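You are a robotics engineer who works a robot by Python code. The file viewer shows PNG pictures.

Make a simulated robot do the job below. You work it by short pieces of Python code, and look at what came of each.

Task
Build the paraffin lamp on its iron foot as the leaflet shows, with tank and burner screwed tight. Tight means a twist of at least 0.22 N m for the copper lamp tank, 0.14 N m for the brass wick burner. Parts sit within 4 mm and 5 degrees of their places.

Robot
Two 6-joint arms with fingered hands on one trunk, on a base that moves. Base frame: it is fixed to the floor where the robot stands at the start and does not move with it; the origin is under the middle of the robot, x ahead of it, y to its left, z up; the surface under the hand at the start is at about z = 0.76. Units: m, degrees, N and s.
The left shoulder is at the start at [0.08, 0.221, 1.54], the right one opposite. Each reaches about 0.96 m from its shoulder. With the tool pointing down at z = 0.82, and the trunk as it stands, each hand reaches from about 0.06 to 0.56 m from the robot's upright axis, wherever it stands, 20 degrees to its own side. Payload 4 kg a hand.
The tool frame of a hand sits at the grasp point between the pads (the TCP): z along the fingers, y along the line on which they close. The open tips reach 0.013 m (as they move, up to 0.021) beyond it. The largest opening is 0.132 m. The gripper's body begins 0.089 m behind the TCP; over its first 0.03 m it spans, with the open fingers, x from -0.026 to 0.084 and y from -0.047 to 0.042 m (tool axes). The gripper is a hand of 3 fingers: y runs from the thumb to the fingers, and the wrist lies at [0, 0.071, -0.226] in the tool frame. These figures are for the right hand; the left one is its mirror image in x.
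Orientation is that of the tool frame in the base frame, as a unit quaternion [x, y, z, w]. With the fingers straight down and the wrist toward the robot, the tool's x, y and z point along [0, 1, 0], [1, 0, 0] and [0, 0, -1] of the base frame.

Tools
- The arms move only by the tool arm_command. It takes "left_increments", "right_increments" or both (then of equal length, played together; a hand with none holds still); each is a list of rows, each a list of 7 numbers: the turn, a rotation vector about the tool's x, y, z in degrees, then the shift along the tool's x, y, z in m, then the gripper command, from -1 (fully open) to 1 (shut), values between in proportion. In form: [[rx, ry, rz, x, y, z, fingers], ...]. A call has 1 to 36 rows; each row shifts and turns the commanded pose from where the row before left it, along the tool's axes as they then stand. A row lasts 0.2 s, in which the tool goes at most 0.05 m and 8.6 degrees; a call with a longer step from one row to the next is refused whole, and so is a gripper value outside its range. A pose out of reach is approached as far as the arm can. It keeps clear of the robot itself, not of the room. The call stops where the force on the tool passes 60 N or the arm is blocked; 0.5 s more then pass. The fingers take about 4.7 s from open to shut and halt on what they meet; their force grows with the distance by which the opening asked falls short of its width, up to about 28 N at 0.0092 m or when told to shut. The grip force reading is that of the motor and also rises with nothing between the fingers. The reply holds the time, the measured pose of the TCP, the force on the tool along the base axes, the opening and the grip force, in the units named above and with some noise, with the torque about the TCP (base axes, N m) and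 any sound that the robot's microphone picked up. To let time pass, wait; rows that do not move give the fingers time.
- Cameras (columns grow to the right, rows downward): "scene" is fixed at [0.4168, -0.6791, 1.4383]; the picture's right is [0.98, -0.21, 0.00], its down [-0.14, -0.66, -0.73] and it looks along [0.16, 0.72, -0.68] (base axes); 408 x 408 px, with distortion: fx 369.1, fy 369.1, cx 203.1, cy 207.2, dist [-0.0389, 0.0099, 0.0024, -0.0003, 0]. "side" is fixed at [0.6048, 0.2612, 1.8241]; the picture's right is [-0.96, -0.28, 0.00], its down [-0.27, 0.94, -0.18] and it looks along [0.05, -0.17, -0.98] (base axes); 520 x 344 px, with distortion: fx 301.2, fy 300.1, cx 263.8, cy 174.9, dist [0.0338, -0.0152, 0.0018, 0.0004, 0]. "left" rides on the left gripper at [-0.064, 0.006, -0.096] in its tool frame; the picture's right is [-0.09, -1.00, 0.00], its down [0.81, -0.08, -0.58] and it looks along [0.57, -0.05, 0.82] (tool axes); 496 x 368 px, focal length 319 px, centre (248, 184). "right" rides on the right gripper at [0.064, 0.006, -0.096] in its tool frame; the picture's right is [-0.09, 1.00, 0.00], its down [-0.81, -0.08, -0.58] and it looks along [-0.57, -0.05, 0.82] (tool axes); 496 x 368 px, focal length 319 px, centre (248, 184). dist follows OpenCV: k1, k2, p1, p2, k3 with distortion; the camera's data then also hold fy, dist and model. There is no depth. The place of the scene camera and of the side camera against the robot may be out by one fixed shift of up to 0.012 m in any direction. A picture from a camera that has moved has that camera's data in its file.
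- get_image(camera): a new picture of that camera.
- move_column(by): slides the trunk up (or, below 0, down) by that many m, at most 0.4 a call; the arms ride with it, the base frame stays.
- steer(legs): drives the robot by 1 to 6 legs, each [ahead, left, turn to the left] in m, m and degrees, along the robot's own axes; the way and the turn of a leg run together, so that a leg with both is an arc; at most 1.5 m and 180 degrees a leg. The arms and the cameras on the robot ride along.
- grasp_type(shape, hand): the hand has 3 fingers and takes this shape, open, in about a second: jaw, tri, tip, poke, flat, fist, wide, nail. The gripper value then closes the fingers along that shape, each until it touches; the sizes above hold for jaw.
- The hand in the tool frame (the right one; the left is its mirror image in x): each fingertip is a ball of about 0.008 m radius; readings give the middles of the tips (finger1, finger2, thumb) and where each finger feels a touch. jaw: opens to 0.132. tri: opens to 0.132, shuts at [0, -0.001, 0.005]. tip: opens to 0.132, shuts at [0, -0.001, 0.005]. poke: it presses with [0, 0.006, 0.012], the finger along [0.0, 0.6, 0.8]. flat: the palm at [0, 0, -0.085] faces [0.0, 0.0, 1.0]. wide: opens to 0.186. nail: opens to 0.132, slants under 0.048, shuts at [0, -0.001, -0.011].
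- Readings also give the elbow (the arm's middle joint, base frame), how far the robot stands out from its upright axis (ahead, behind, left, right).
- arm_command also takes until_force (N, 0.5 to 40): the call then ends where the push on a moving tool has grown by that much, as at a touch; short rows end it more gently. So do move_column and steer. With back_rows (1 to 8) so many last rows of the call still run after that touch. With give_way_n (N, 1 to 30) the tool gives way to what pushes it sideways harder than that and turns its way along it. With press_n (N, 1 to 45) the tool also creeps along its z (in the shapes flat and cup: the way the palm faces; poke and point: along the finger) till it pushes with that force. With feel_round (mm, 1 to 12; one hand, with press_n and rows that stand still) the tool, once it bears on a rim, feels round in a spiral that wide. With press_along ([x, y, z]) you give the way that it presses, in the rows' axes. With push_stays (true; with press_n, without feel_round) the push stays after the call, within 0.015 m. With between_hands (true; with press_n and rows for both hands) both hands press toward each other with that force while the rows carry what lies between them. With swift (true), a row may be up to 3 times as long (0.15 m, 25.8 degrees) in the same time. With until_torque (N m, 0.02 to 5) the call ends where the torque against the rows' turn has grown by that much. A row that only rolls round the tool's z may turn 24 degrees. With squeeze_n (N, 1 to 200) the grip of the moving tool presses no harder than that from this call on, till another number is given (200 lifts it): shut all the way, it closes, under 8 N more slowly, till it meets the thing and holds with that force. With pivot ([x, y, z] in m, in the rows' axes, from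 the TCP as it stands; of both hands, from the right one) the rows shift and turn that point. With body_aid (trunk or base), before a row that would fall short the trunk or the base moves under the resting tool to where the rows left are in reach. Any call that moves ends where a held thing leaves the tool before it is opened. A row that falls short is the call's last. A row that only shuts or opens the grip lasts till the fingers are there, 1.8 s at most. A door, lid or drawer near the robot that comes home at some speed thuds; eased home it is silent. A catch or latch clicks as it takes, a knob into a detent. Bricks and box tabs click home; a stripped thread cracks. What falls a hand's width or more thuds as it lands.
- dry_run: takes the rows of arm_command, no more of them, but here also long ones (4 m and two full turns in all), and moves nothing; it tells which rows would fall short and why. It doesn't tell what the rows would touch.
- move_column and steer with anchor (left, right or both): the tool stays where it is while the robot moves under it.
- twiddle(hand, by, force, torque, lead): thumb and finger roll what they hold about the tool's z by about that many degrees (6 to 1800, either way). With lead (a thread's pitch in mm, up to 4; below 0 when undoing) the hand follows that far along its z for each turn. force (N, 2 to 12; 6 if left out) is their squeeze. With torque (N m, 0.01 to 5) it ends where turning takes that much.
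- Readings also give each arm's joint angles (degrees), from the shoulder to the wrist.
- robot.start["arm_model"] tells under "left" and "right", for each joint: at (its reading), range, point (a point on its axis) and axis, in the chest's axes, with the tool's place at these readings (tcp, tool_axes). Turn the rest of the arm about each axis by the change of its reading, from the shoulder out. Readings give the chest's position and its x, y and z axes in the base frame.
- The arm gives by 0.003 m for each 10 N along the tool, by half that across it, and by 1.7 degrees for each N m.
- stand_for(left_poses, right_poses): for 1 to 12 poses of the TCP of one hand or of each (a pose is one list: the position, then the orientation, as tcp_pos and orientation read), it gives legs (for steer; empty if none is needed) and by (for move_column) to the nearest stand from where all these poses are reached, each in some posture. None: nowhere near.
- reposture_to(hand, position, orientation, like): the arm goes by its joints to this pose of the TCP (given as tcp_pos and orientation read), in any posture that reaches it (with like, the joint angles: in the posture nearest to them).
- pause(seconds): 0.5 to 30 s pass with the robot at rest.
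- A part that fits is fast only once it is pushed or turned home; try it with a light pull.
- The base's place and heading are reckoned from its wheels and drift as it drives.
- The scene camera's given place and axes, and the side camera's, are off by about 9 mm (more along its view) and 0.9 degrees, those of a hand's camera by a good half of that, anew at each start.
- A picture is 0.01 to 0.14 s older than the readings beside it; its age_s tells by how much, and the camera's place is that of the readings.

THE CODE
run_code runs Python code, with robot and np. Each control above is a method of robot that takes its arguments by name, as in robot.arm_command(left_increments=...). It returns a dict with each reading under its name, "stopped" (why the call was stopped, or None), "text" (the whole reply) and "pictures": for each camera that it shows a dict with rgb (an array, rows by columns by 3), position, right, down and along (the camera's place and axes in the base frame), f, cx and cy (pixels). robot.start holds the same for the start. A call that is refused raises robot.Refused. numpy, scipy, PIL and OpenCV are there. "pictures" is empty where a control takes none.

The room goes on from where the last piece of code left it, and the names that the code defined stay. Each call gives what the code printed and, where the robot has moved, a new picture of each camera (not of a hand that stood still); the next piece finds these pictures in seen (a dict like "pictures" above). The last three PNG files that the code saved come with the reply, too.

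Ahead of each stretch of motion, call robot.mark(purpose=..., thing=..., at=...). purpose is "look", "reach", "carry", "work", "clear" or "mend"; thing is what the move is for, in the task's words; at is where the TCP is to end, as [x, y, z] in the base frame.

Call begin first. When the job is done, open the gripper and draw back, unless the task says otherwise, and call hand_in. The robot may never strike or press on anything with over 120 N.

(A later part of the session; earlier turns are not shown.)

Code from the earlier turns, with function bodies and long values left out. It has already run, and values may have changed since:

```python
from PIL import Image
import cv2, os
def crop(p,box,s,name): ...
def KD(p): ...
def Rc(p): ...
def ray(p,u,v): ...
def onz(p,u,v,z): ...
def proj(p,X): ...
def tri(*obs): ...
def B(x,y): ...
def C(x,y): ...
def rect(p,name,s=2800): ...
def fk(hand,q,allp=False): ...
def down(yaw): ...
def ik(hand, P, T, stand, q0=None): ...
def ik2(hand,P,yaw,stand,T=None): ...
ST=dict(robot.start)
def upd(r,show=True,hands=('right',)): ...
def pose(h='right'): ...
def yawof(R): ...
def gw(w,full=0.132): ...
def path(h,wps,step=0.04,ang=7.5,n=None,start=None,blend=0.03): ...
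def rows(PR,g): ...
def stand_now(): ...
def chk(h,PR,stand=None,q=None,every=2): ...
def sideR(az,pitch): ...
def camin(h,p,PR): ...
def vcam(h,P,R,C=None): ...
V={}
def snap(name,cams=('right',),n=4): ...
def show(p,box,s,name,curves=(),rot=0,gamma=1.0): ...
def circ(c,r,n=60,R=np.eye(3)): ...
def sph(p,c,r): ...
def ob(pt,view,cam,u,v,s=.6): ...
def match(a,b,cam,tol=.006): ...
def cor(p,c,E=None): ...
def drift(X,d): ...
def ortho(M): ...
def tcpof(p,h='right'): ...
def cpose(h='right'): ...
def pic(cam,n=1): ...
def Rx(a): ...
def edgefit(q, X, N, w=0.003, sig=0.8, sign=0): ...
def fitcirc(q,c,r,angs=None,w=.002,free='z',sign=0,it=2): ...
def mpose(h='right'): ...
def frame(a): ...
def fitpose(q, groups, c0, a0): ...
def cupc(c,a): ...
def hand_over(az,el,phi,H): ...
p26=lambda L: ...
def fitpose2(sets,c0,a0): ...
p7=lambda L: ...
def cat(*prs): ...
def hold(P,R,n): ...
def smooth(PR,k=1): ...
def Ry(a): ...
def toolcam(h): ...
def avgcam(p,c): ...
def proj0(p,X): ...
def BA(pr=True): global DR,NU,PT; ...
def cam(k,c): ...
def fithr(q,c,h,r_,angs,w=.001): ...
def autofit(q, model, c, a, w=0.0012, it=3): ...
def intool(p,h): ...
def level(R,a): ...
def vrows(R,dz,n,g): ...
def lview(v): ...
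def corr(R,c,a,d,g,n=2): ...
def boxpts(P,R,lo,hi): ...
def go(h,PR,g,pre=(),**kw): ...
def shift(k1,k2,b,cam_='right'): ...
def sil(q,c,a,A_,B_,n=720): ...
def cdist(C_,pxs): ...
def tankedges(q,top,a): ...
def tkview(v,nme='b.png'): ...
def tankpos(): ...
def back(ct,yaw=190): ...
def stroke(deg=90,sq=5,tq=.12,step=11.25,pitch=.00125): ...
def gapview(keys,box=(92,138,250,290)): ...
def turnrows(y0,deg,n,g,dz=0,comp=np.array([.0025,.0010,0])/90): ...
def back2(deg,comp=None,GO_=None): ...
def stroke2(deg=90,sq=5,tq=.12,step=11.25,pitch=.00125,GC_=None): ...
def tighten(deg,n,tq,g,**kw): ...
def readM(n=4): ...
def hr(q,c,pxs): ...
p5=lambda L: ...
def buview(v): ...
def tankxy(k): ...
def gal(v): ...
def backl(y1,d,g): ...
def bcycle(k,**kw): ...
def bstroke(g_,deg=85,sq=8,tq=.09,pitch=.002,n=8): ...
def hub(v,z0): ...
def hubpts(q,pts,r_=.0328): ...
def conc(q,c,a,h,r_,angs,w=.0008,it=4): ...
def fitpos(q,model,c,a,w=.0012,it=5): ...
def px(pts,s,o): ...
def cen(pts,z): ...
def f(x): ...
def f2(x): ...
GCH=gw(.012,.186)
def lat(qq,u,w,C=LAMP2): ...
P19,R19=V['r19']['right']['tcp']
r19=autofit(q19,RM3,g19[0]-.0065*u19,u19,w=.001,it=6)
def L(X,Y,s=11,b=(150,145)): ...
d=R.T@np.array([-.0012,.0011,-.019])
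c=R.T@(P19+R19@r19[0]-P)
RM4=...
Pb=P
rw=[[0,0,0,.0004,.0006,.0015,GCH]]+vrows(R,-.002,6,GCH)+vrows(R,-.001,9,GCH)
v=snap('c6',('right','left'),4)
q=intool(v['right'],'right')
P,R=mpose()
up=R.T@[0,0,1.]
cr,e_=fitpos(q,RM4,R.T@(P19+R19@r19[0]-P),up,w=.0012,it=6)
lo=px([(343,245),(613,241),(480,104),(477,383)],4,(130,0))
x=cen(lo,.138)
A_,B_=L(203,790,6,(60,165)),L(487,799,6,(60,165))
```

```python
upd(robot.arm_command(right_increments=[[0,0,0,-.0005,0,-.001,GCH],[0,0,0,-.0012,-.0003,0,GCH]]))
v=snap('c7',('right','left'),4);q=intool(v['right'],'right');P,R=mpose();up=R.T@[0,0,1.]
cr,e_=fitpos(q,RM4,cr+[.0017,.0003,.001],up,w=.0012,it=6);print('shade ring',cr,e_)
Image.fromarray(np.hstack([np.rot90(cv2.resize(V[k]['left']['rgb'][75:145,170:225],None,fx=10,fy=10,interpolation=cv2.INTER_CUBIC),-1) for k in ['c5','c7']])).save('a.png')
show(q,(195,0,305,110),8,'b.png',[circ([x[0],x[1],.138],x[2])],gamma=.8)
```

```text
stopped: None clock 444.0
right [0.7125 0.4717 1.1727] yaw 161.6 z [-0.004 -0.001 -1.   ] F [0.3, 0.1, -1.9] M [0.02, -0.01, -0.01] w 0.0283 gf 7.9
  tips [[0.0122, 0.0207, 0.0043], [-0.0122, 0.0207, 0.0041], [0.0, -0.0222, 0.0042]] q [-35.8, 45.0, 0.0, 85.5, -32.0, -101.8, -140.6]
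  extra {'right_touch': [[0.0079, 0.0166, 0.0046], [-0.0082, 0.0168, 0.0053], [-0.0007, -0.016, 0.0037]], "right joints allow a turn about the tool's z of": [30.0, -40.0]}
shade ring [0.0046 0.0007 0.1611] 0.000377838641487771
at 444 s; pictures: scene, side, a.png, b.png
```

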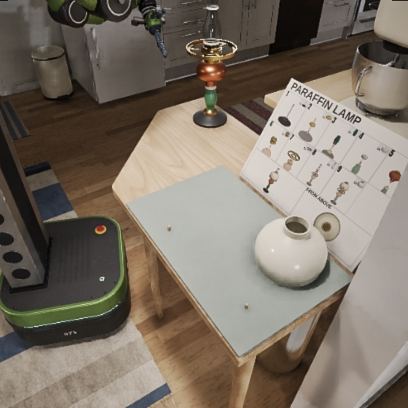

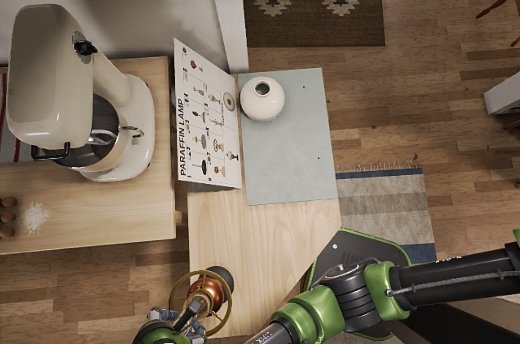

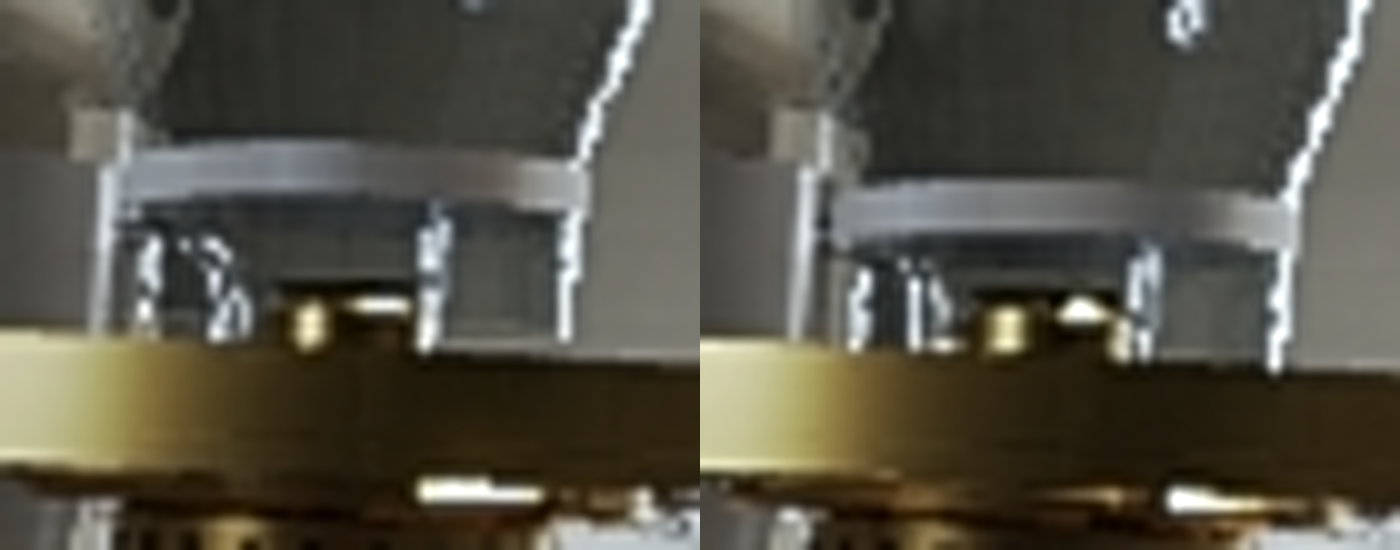

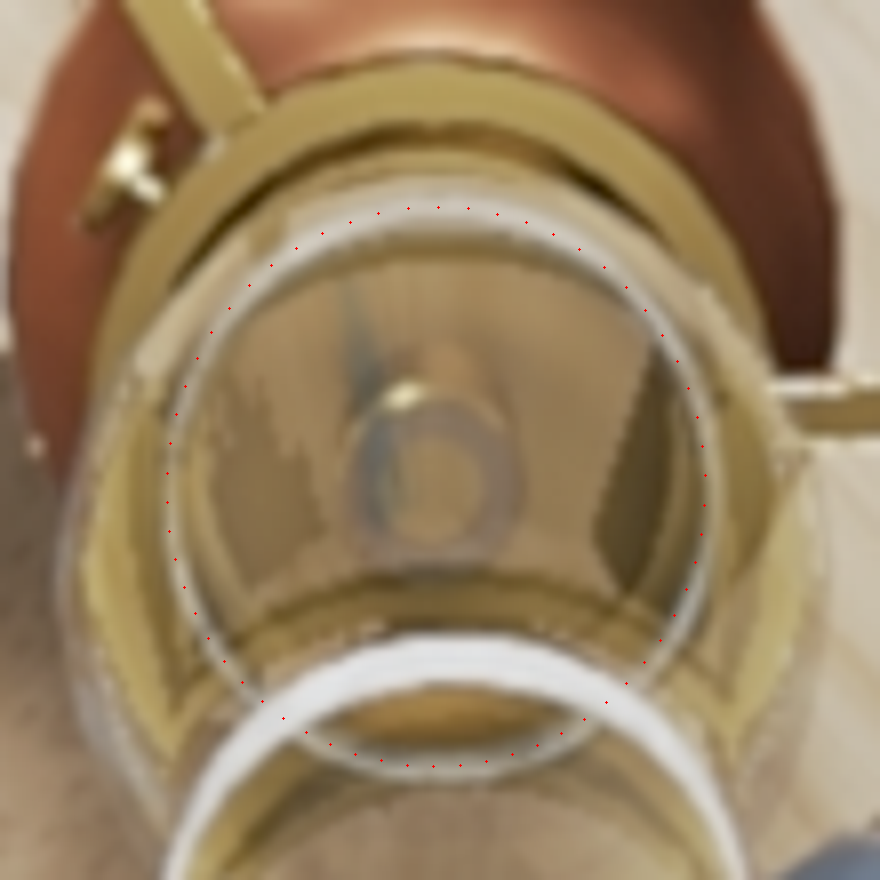

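```python
def sh(k1,k2,box,c):
    a=V[k1][c]['rgb'].astype(np.float32).mean(2);b=V[k2][c]['rgb'].astype(np.float32).mean(2)
    a=cv2.GaussianBlur(a,(0,0),1);b=cv2.GaussianBlur(b,(0,0),1)
    W=np.array([[1,0,box[0]],[0,1,box[1]]],np.float32)
    cc,W=cv2.findTransformECC(a[box[1]:box[3],box[0]:box[2]],b,W,cv2.MOTION_TRANSLATION,(3,100,1e-6));return (W[:,2]-box[:2]).round(2),round(cc,3)
for k1,k2 in [('c5','c6'),('c6','c7'),('c4','c7')]:
    print(k1,k2,'R ringL',sh(k1,k2,(140,10,195,130),'right'),'R ringR',sh(k1,k2,(305,10,360,100),'right'),'R floor',sh(k1,k2,(170,270,340,360),'right'),'R chim',sh(k1,k2,(195,140,320,255),'right'))
    print('   L tank',sh(k1,k2,(235,60,310,170),'left'),'L foot',sh(k1,k2,(395,60,475,150),'left'),'L mixer',sh(k1,k2,(115,145,250,215),'left'),'L chim',sh(k1,k2,(80,80,112,125),'left'))
cr,e_=fitpos(q,RM4,np.array([.0015,.0003,.1579]),up,w=.0012,it=6);print('shade ring',cr,e_,ST['chest position'],pose('left')[0])
```

```text
c5 c6 R ringL (array([-1.43,  1.42]), 0.99) R ringR (array([0.62, 2.69]), 0.997) R floor (array([-0.01,  0.66]), 0.997) R chim (array([-1.28,  1.09]), 0.99)
   L tank (array([ 0.21, -0.14]), 0.999) L foot (array([ 0.29, -0.22]), 0.999) L mixer (array([ 0.05, -0.07]), 0.999) L chim (array([ 3.77, -1.17]), 0.938)
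c6 c7 R ringL (array([ 0.24, -0.26]), 0.998) R ringR (array([ 0.06, -0.65]), 0.999) R floor (array([-0.13,  0.13]), 0.998) R chim (array([-0.48, -0.46]), 0.994)
   L tank (array([0.48, 0.43]), 0.998) L foot (array([0.49, 0.49]), 0.999) L mixer (array([0.23, 0.18]), 0.994) L chim (array([0.01, 0.75]), 0.969)
c4 c7 R ringL (array([-8.37,  1.03]), 0.871) R ringR (array([5.1, 5.4]), 0.968) R floor (array([-0.59,  3.12]), 0.994) R chim (array([-1.87,  0.91]), 0.975)
   L tank (array([0.67, 0.31]), 0.998) L foot (array([0.84, 0.29]), 0.999) L mixer (array([0.31, 0.1 ]), 0.995) L chim (array([ 4.6 , -0.14]), 0.734)
shade ring [0.0016 0.0005 0.1586] 0.00014133140951029521 [0.0993, 0.3799, 1.4482] [0.5907 0.6901 0.9974]
at 444 s; pictures: none, as the robot has not moved
```

```python
upd(robot.arm_command(right_increments=[[0,0,0,-.0018,-.0003,-.0003,GCH]]))
v=snap('c8',('right','left'),4);q=intool(v['right'],'right');P,R=mpose();up=R.T@[0,0,1.]
k1,k2='c7','c8'
print('R ringL',sh(k1,k2,(140,10,195,130),'right'),'R ringR',sh(k1,k2,(305,10,360,100),'right'),'R chim',sh(k1,k2,(195,140,320,255),'right'))
print('   L tank',sh(k1,k2,(235,60,310,170),'left'),'L chim',sh(k1,k2,(80,80,112,125),'left'))
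cr,e_=fitpos(q,RM4,cr+[.0008,0,0],up,w=.0012,it=6);print('shade ring',cr,e_)
Image.fromarray(np.hstack([np.rot90(cv2.resize(V[k]['left']['rgb'][75:145,170:225],None,fx=10,fy=10,interpolation=cv2.INTER_CUBIC),-1) for k in ['c5','c8']])).save('a.png')
show(q,(195,0,305,110),8,'b.png',[circ([x[0],x[1],.138],x[2])],gamma=.8)
```

```text
stopped: None clock 444.6
right [0.7142 0.4743 1.1722] yaw 161.6 z [-0.004 -0.001 -1.   ] F [0.0, 0.0, -1.1] M [-0.01, 0.0, 0.02] w 0.0283 gf 8.5
  tips [[0.0122, 0.0207, 0.0043], [-0.0122, 0.0207, 0.0041], [0.0, -0.0222, 0.0042]] q [-36.0, 45.3, 0.0, 85.0, -32.0, -101.7, -140.4]
  extra {'right_touch': [[0.0079, 0.0161, 0.0052], [-0.0083, 0.0164, 0.0049], [-0.0006, -0.015, 0.0032]], "right joints allow a turn about the tool's z of": [30.0, -40.0]}
R ringL (array([-0.58, -2.09]), 0.996) R ringR (array([ 0.48, -3.12]), 0.997) R chim (array([0.  , 0.12]), 0.998)
   L tank (array([0.06, 0.01]), 1.0) L chim (array([-0.35,  1.79]), 0.973)
shade ring [0.0039 0.0006 0.1586] 0.00019052014284176577
at 445 s; pictures: scene, side, a.png, b.png
```

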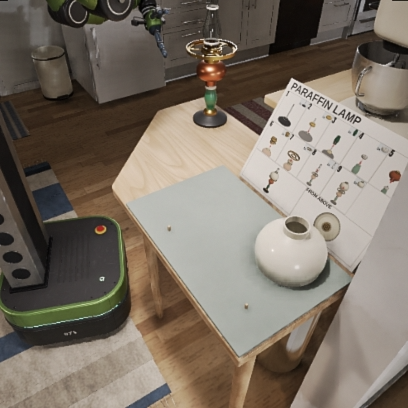

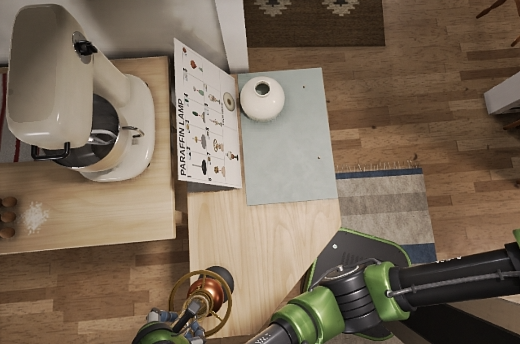

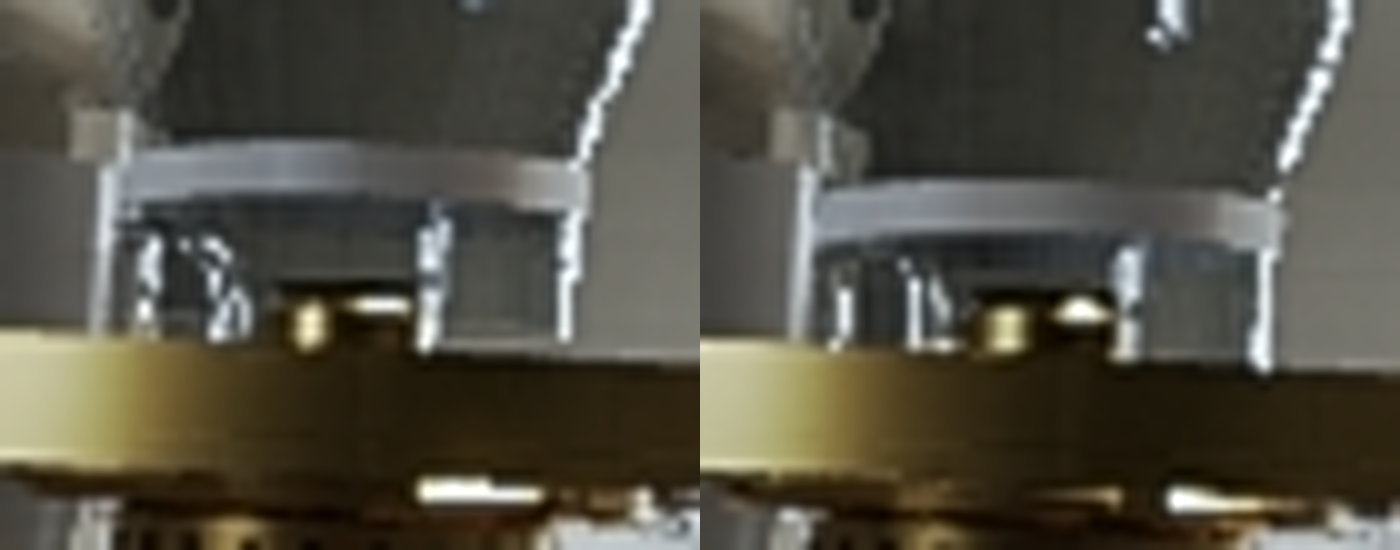

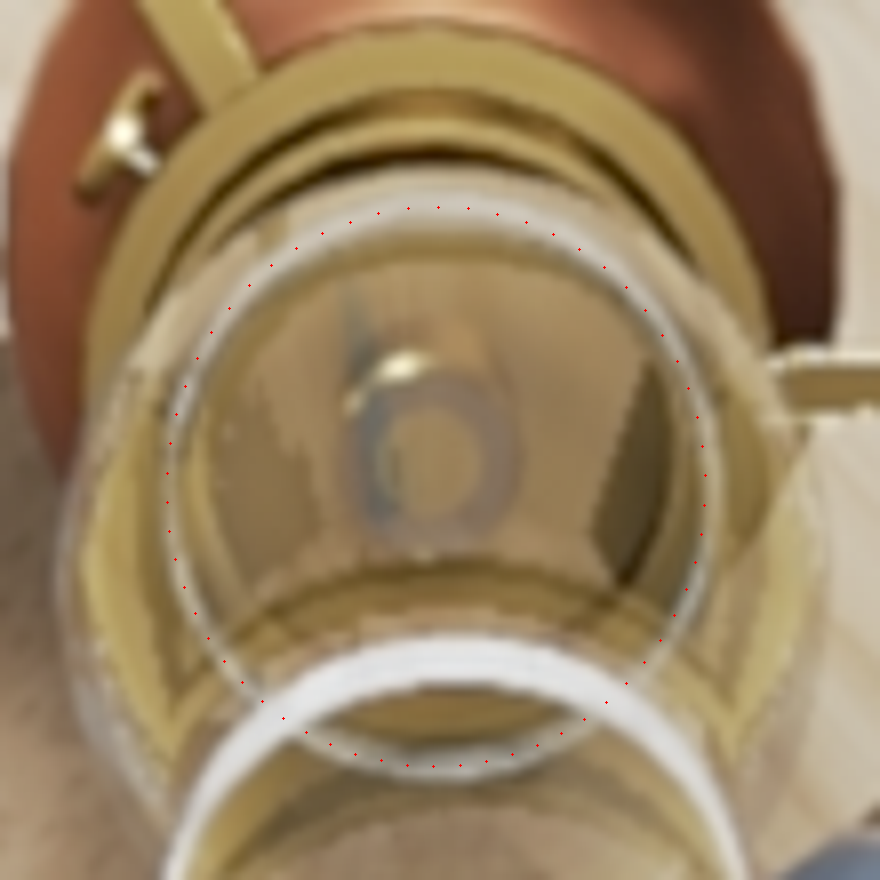

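```python
Pb=P
r=upd(robot.arm_command(right_increments=vrows(R,-.001,2,GCH)+vrows(R,-.002,4,GCH)+vrows(R,-.001,8,GCH),until_force=3.0))
v=snap('c9',('right','left'),4);q=intool(v['right'],'right');P,R=mpose();print(P-Pb)
show(v['left'],(60,55,260,165),6,'b.png',rot=-1,gamma=.8)
show(q,(130,0,370,260),4,'a.png',gamma=.8)
```

```text
stopped: stopped in row 4 (right hand): the force on the tool changed by as much as was asked; the commanded pose now lies on the row's line, as far along as the tool got clock 446.0
right [0.7146 0.4743 1.1719] yaw 161.6 z [-0.004 -0.001 -1.   ] F [0.0, -0.2, 0.1] M [0.04, -0.04, 0.01] w 0.0283 gf 8.2
  tips [[0.0122, 0.0207, 0.0043], [-0.0122, 0.0207, 0.0041], [0.0, -0.0222, 0.0042]] q [-36.0, 45.3, 0.0, 84.9, -32.0, -101.6, -140.3]
  extra {'right_touch': [[0.008, 0.0162, 0.0049], [-0.0084, 0.0157, 0.0046], [-0.001, -0.0155, 0.0045]], "right joints allow a turn about the tool's z of": [30.0, -40.0], 'stopped in row 4 (right hand)': "the force on the tool changed by as much as was asked; the commanded pose now lies on the row's line, as far along as the tool got"}
[ 0.0004  0.     -0.0003]
at 446 s; pictures: scene, side, b.png, a.png
```

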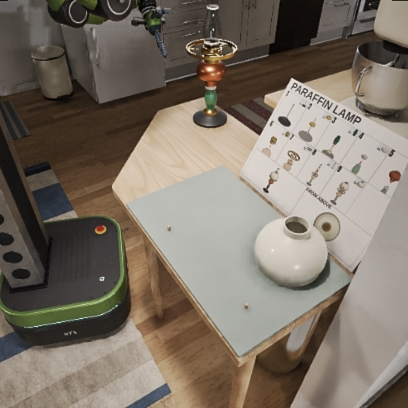

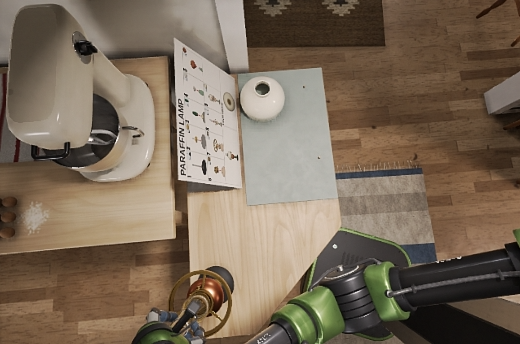

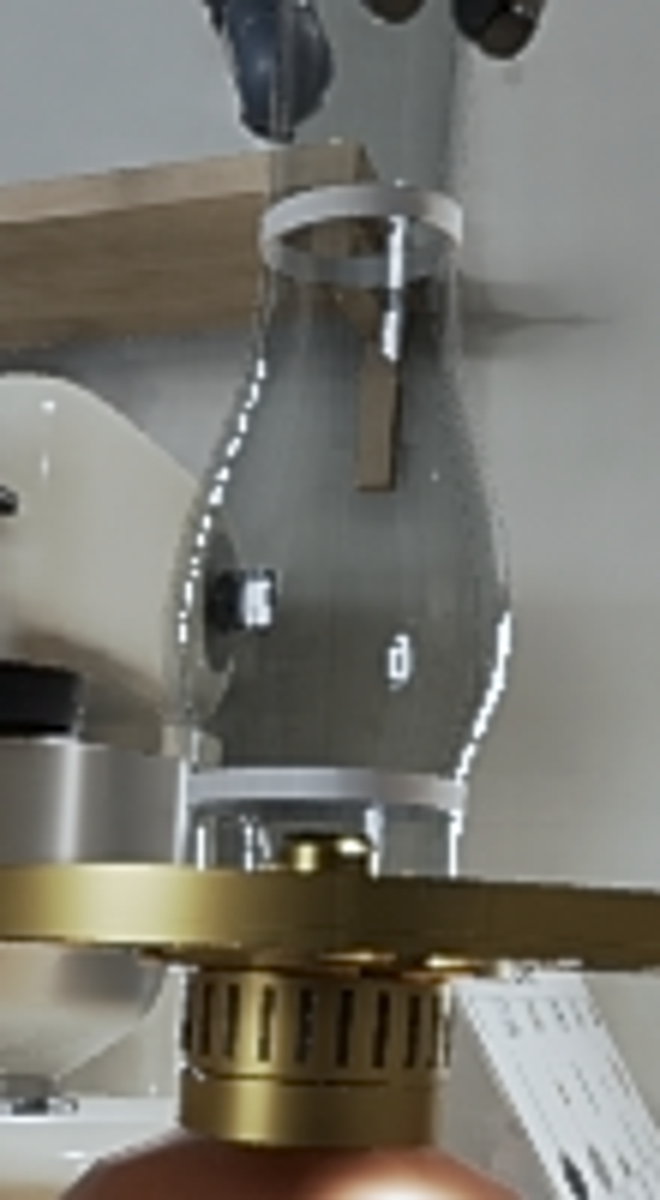

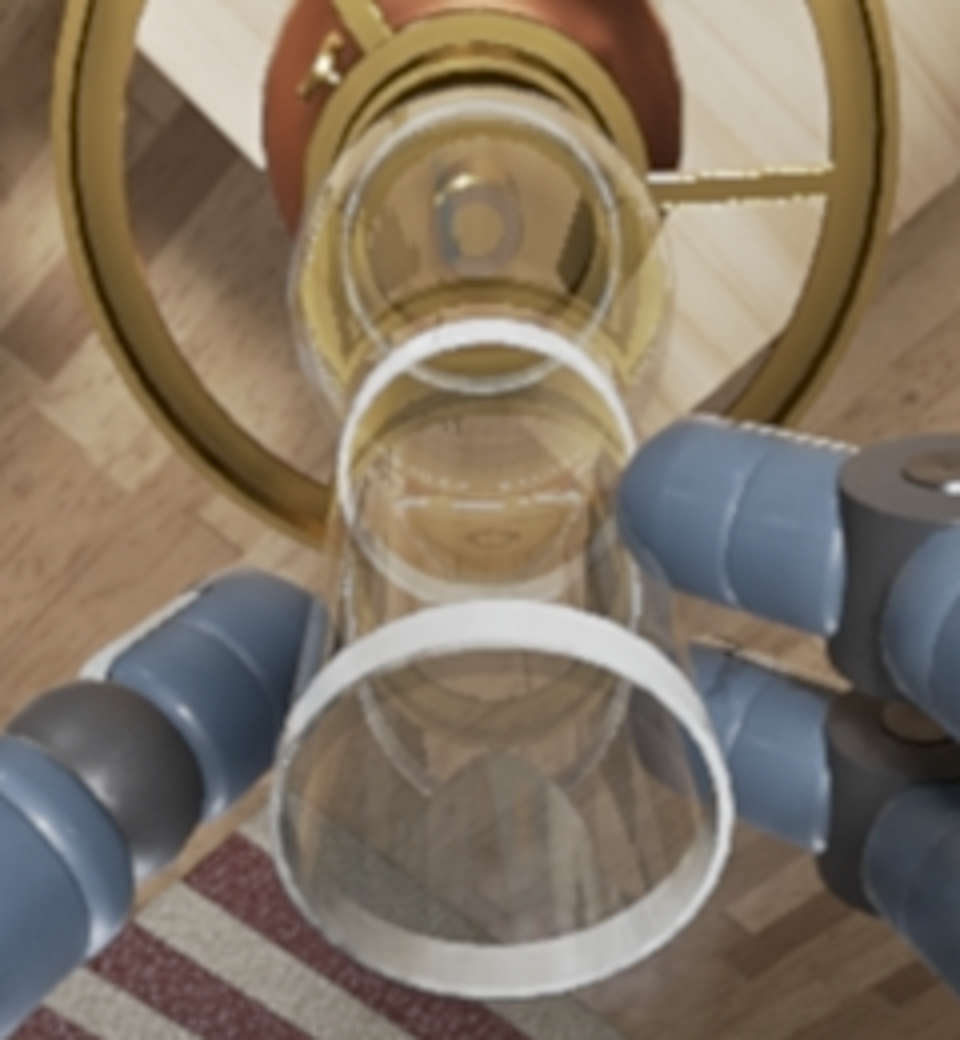

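```python
PV=[.001,.001,.153]
rw=[[0,-2,0,-.0003,-.0005,-.0002,GCH],[0,-2,0,0,0,0,GCH],[0,0,0,.002,0,-.00014,GCH],[0,0,0,.002,0,-.00014,GCH]]
Fb=P+R@PV
upd(robot.arm_command(right_increments=rw,pivot=PV))
v=snap('c10',('right','left'),4);q=intool(v['right'],'right');P,R=mpose();print(P+R@PV-Fb)
show(v['left'],(60,55,260,165),6,'b.png',rot=-1,gamma=.8)
show(q,(195,0,305,110),8,'a.png',[circ([x[0],x[1],.138],x[2])],gamma=.8)
```

```text
stopped: None clock 447.4
right [0.7101 0.4602 1.1717] yaw 161.6 z [ 0.02   0.064 -0.998] F [-0.5, 0.8, -1.2] M [0.01, -0.02, 0.01] w 0.0283 gf 7.8
  tips [[0.0122, 0.0207, 0.0043], [-0.0122, 0.0207, 0.0041], [0.0, -0.0222, 0.0042]] q [-34.1, 42.2, 0.0, 91.1, -29.0, -101.5, -140.2]
  extra {'right_touch': [[0.0077, 0.0157, 0.0055], [-0.0082, 0.0161, 0.0043], [-0.001, -0.0157, 0.0042]], "right joints allow a turn about the tool's z of": [30.0, -40.0]}
[-0.0011 -0.0045  0.0002]
at 447 s; pictures: scene, right, side, b.png, a.png
```

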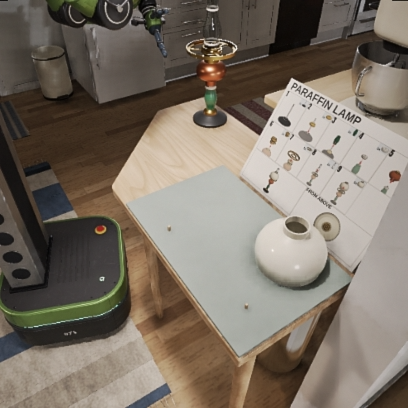

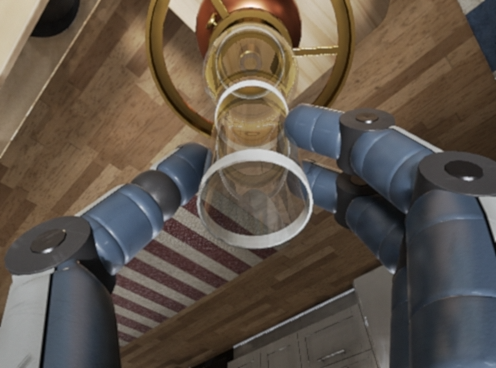

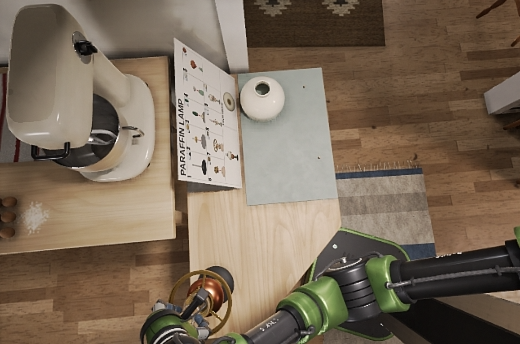

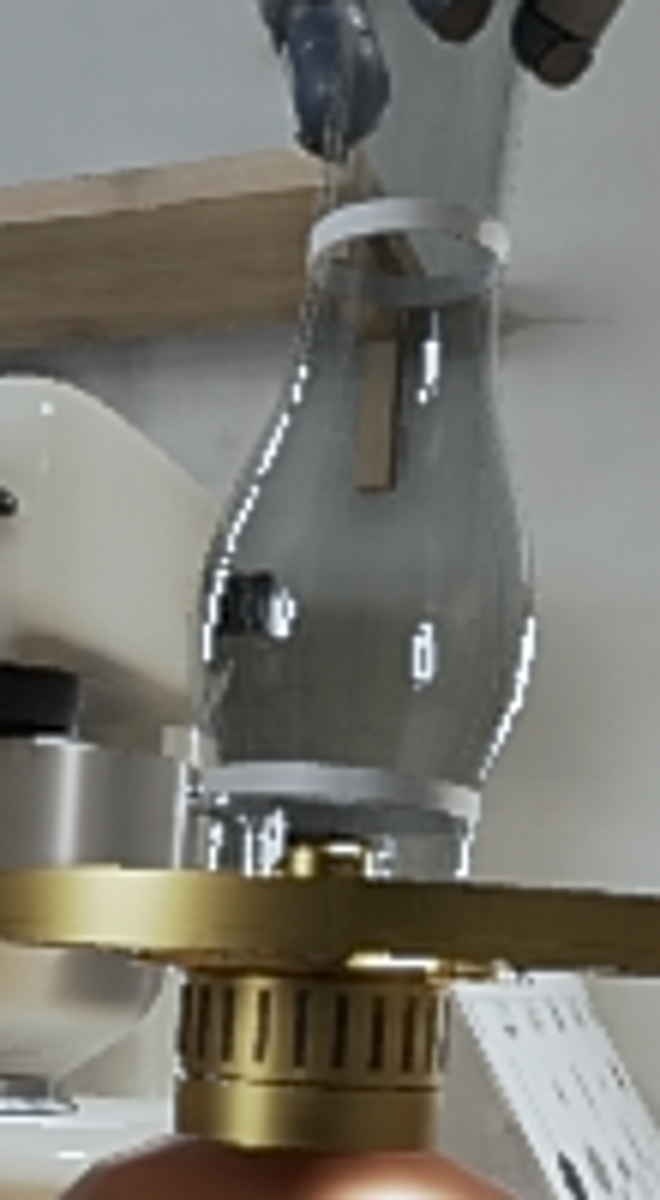

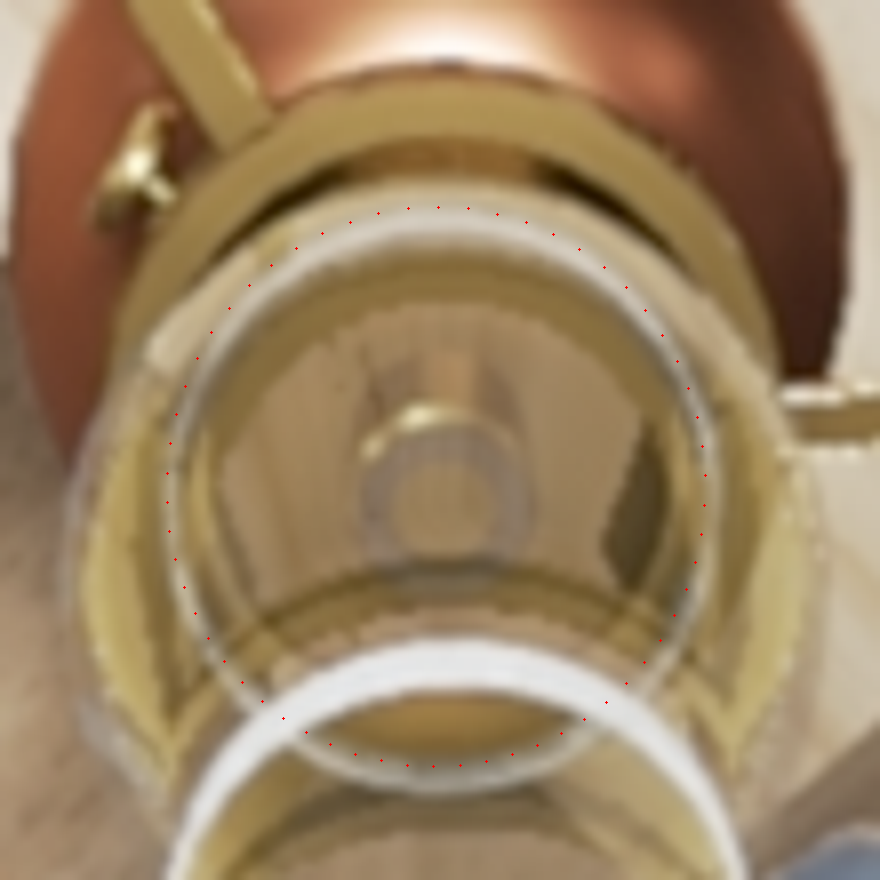

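```python
Pb=P
r=upd(robot.arm_command(right_increments=vrows(R,-.001,5,GCH),until_force=3.5))
v=snap('c11',('right','left'),4);q=intool(v['right'],'right');P,R=mpose();print(P-Pb)
show(v['left'],(60,55,260,165),6,'b.png',rot=-1,gamma=.8)
show(q,(195,0,305,110),8,'a.png',[circ([x[0],x[1],.138],x[2])],gamma=.8)
```

```text
stopped: None clock 448.8
right [0.7099 0.4599 1.1663] yaw 161.6 z [ 0.02   0.064 -0.998] F [0.0, 0.7, -0.7] M [0.0, 0.01, -0.02] w 0.0281 gf 7.7
  tips [[0.0122, 0.0207, 0.0043], [-0.0122, 0.0207, 0.0041], [0.0, -0.0222, 0.0042]] q [-34.1, 41.7, 0.0, 91.0, -29.0, -101.0, -139.9]
  extra {'right_touch': [[0.0088, 0.0154, 0.0048], [-0.0082, 0.0161, 0.0046], [-0.001, -0.0159, 0.0041]], "right joints allow a turn about the tool's z of": [30.0, -40.0]}
[ 0.0004 -0.0001 -0.0053]
at 449 s; pictures: scene, right, side, b.png, a.png
```

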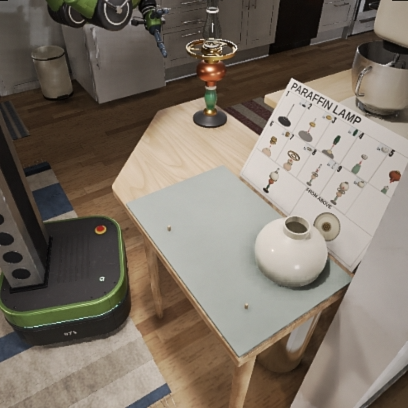

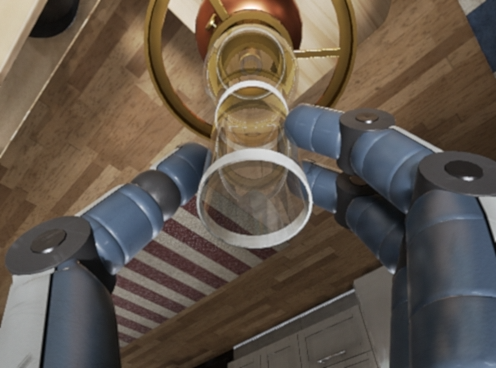

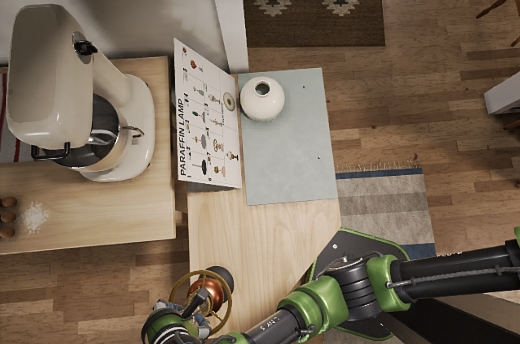

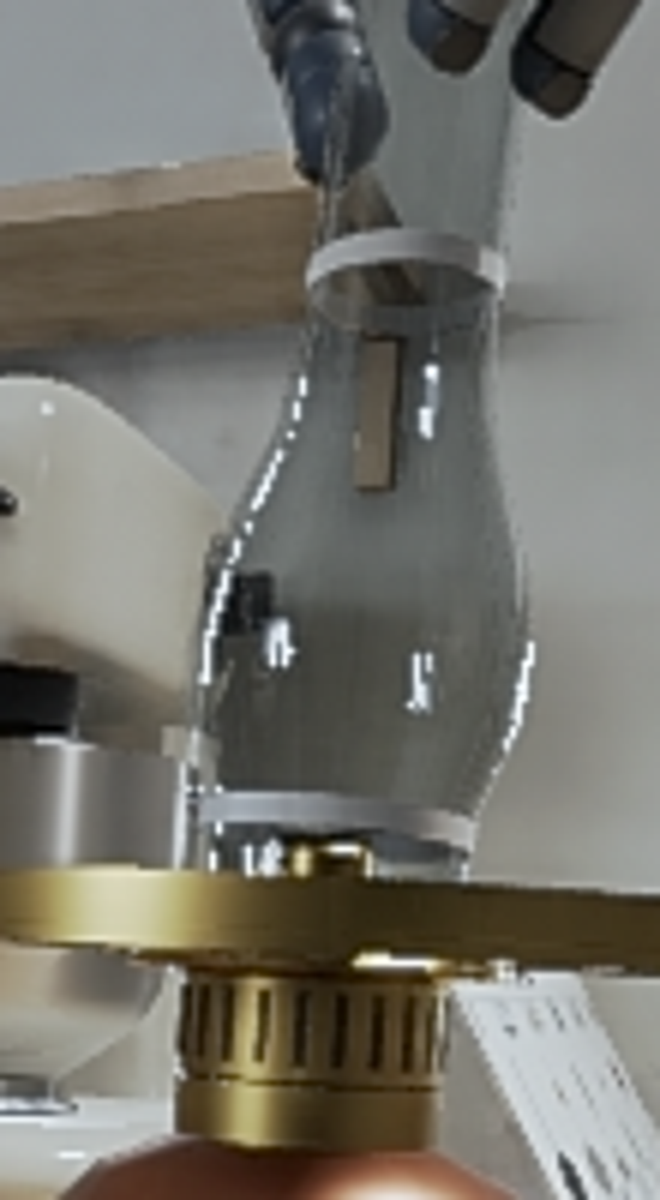

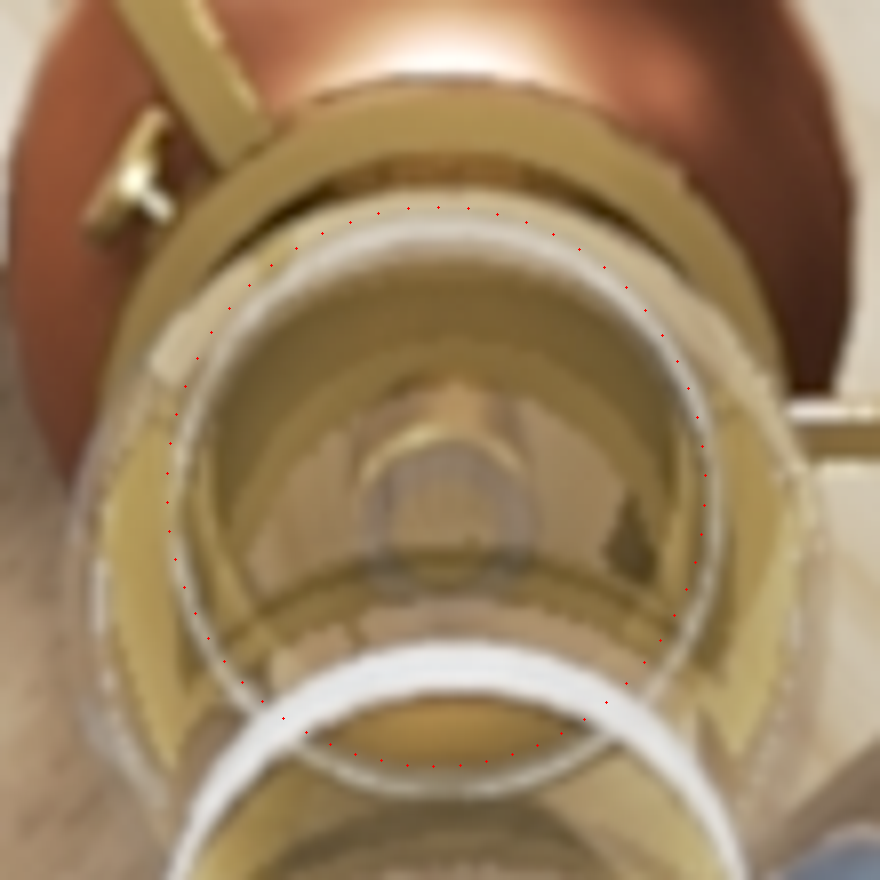

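```python
upd(robot.arm_command(right_increments=[[0,2,0,-.0012,0,.001,GCH]]*2,pivot=PV),show=False)
R=pose()[1]
r=upd(robot.arm_command(right_increments=vrows(R,-.001,11,GCH),until_force=4))
v=snap('c12',('right','left'),4);q=intool(v['right'],'right');P,R=mpose();print(P-Pb)
show(v['left'],(60,55,260,165),6,'b.png',rot=-1,gamma=.8)
show(q,(195,0,305,110),8,'a.png',[circ([x[0],x[1],.138],x[2])],gamma=.8)
```

```text
stopped: stopped in row 11 (right hand): the force on the tool changed by as much as was asked; the commanded pose now lies on the row's line, as far along as the tool got clock 452.7
right [0.7134 0.4731 1.159 ] yaw 161.8 z [-0.002 -0.004 -1.   ] F [0.4, 0.1, 0.5] M [0.02, 0.01, 0.01] w 0.0282 gf 7.8
  tips [[0.0122, 0.0207, 0.0043], [-0.0122, 0.0207, 0.0041], [0.0, -0.0222, 0.0042]] q [-35.9, 44.0, 0.0, 84.8, -31.9, -100.2, -139.8]
  extra {'right_touch': [[0.0079, 0.0171, 0.0052], [-0.008, 0.0163, 0.0051], [-0.0014, -0.016, 0.0038]], "right joints allow a turn about the tool's z of": [40.0, -40.0], 'stopped in row 11 (right hand)': "the force on the tool changed by as much as was asked; the commanded pose now lies on the row's line, as far along as the tool got"}
[ 0.0042  0.0131 -0.013 ]
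at 453 s; pictures: scene, right, side, b.png, a.png
```

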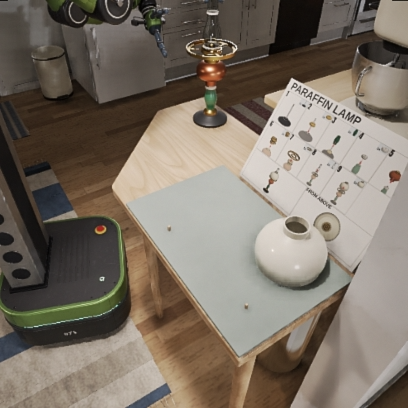

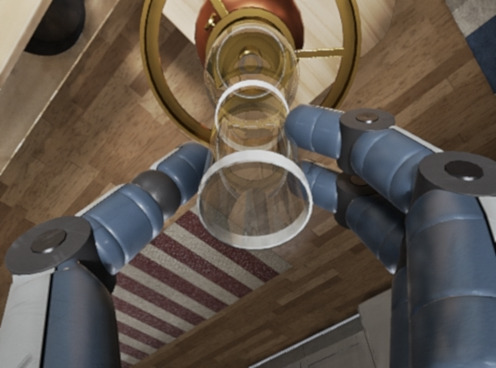

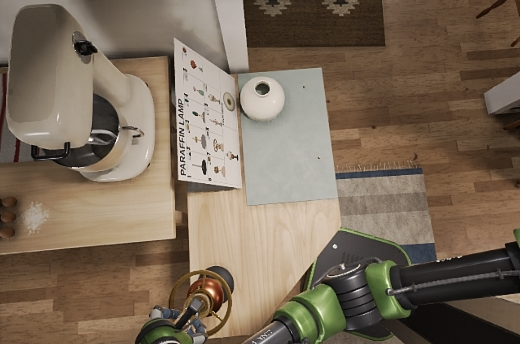

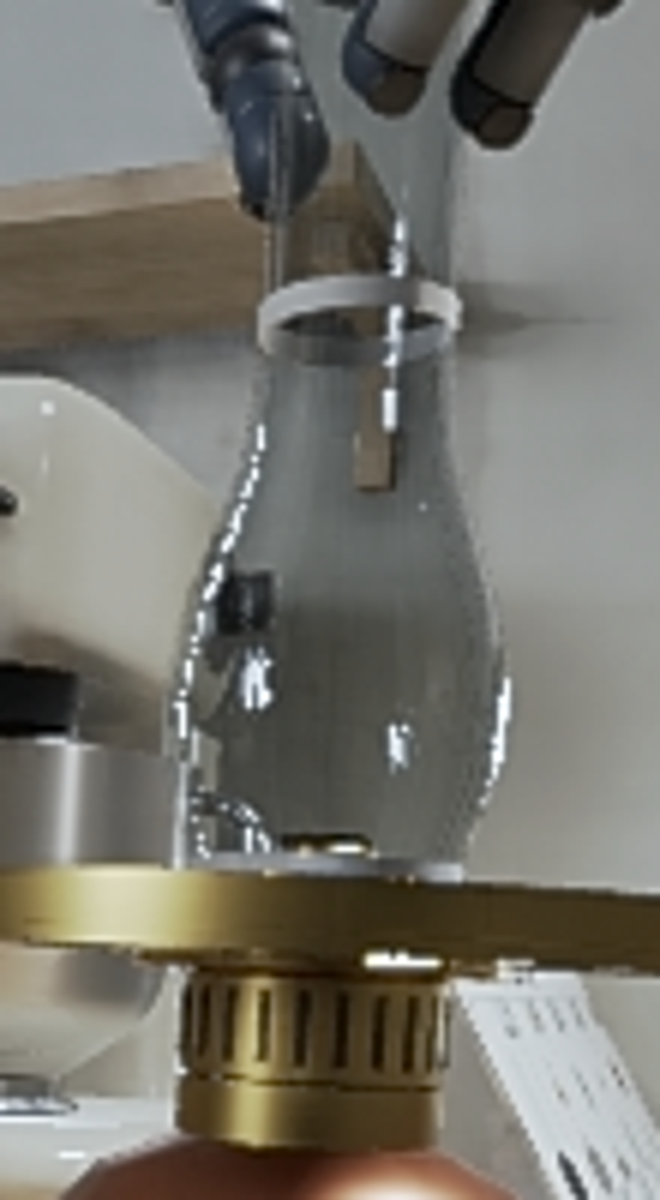

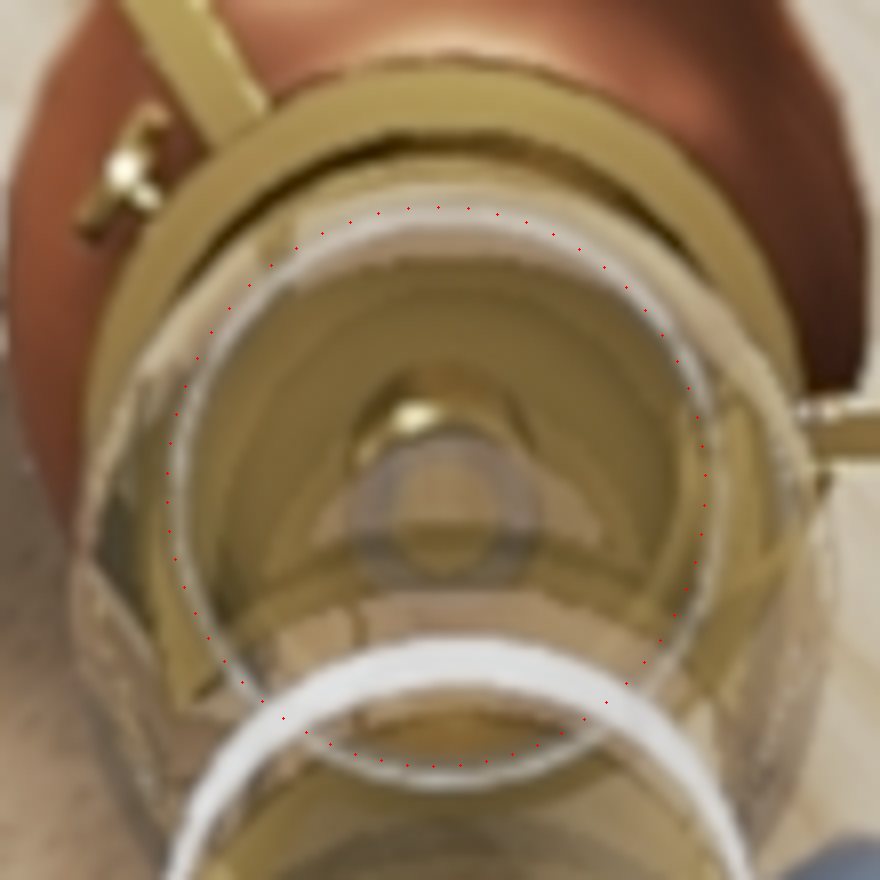

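```python
G6=gw(.052,.186);G7=gw(.076,.186)
SH=np.array([.7356,-.188])
A1=path('right',[(P+[0,0,.052],down(161))],n=3,start=(P,R))
PR=smooth(path('right',[([.715,.42,1.218],down(159)),([.715,.25,1.17],down(152)),([.71,-.08,1.02],down(130)),([*SH,.93],down(122))],step=.045,start=(A1[0][-1],down(161))),1)
chk('right',PR,every=2)
d=robot.dry_run(right_increments=rows(A1,G6)+rows(PR,G7))['text'];print(d)
if 'short' not in d:
    robot.mark(purpose='clear',thing='glass chimney',at=[.713,.473,1.21])
    upd(robot.arm_command(right_increments=[[0,0,0,0,0,0,G6]]+rows(A1,G6)))
    v=snap('c13',('right','left'),4)
    show(v['left'],(0,30,260,200),4,'b.png',rot=-1,gamma=.8);show(v['right'],(130,0,370,260),4,'a.png',gamma=.8)
    robot.mark(purpose='reach',thing='white lamp shade',at=[*map(float,SH),.877])
    PR=smooth(path('right',[([.715,.42,1.218],down(159)),([.715,.25,1.17],down(152)),([.71,-.08,1.02],down(130)),([*SH,.93],down(122))],step=.045),1)
    go('right',PR,G7)
    v=snap('s0',('right','left','scene','side'),4)
    show(v['right'],(70,0,430,260),3.5,'c.png',gamma=1.3)
```

```text
0 [0.714 0.473 1.211] [ -36.   51.    0.   81.  -33. -103. -141.] 0.0
2 [0.715 0.409 1.212] [ -31.   47.    0.   89.  -32. -106. -145.] 0.0
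4 [0.715 0.325 1.191] [ -23.   41.    0.   97.  -30. -107. -149.] 0.0
6 [0.715 0.243 1.165] [ -15.   35.    0.  102.  -27. -105. -152.] 0.0
8 [0.714 0.164 1.131] [  -7.   31.    0.  104.  -25. -101. -152.] 0.0
10 [0.713 0.085 1.095] [   2.   28.    0.  102.  -23.  -95. -153.] 0.0
12 [0.711 0.006 1.059] [  10.   26.    0.   97.  -21.  -89. -153.] 0.0
14 [ 0.712 -0.071  1.022] [  18.   27.    0.   89.  -20.  -81. -152.] 0.0
16 [ 0.724 -0.139  0.971] [  24.   31.    0.   73.  -20.  -70. -149.] 0.0
18 [ 0.736 -0.188  0.93 ] [  27.   37.    0.   56.  -22.  -60. -144.] 0.0
every row is in reach
right fingertips at the last pose, as now bent (base frame): [[0.715, -0.176, 0.922], [0.735, -0.163, 0.923], [0.748, -0.206, 0.923]]
stopped: None clock 454.9
right [0.7148 0.4728 1.2098] yaw 161.2 z [-0.001  0.004 -1.   ] F [1.1, 0.2, -0.2] M [0.01, -0.04, -0.02] w 0.052 gf 0.0
  tips [[0.0122, 0.0343, 0.005], [-0.0123, 0.0345, 0.0063], [0.0001, -0.0356, 0.0041]] q [-35.7, 48.6, 0.0, 86.0, -32.5, -105.0, -142.3]
  extra {"right joints allow a turn about the tool's z of": [30.0, -40.0]}
stopped: None clock 459.5
right [ 0.7335 -0.1887  0.9317] yaw 121.9 z [-0.001  0.002 -1.   ] F [0.0, -0.5, 0.2] M [-0.01, 0.0, 0.01] w 0.0753 gf 0.1
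  tips [[0.012, 0.0462, 0.0052], [-0.0124, 0.0449, 0.0064], [0.0008, -0.0474, 0.0044]] q [28.3, 35.4, 0.0, 60.0, -20.8, -60.7, -145.7]
  extra {"right joints allow a turn about the tool's z of": [60.0, -20.0]}
at 460 s; pictures: scene, right, side, b.png, a.png, c.png
```

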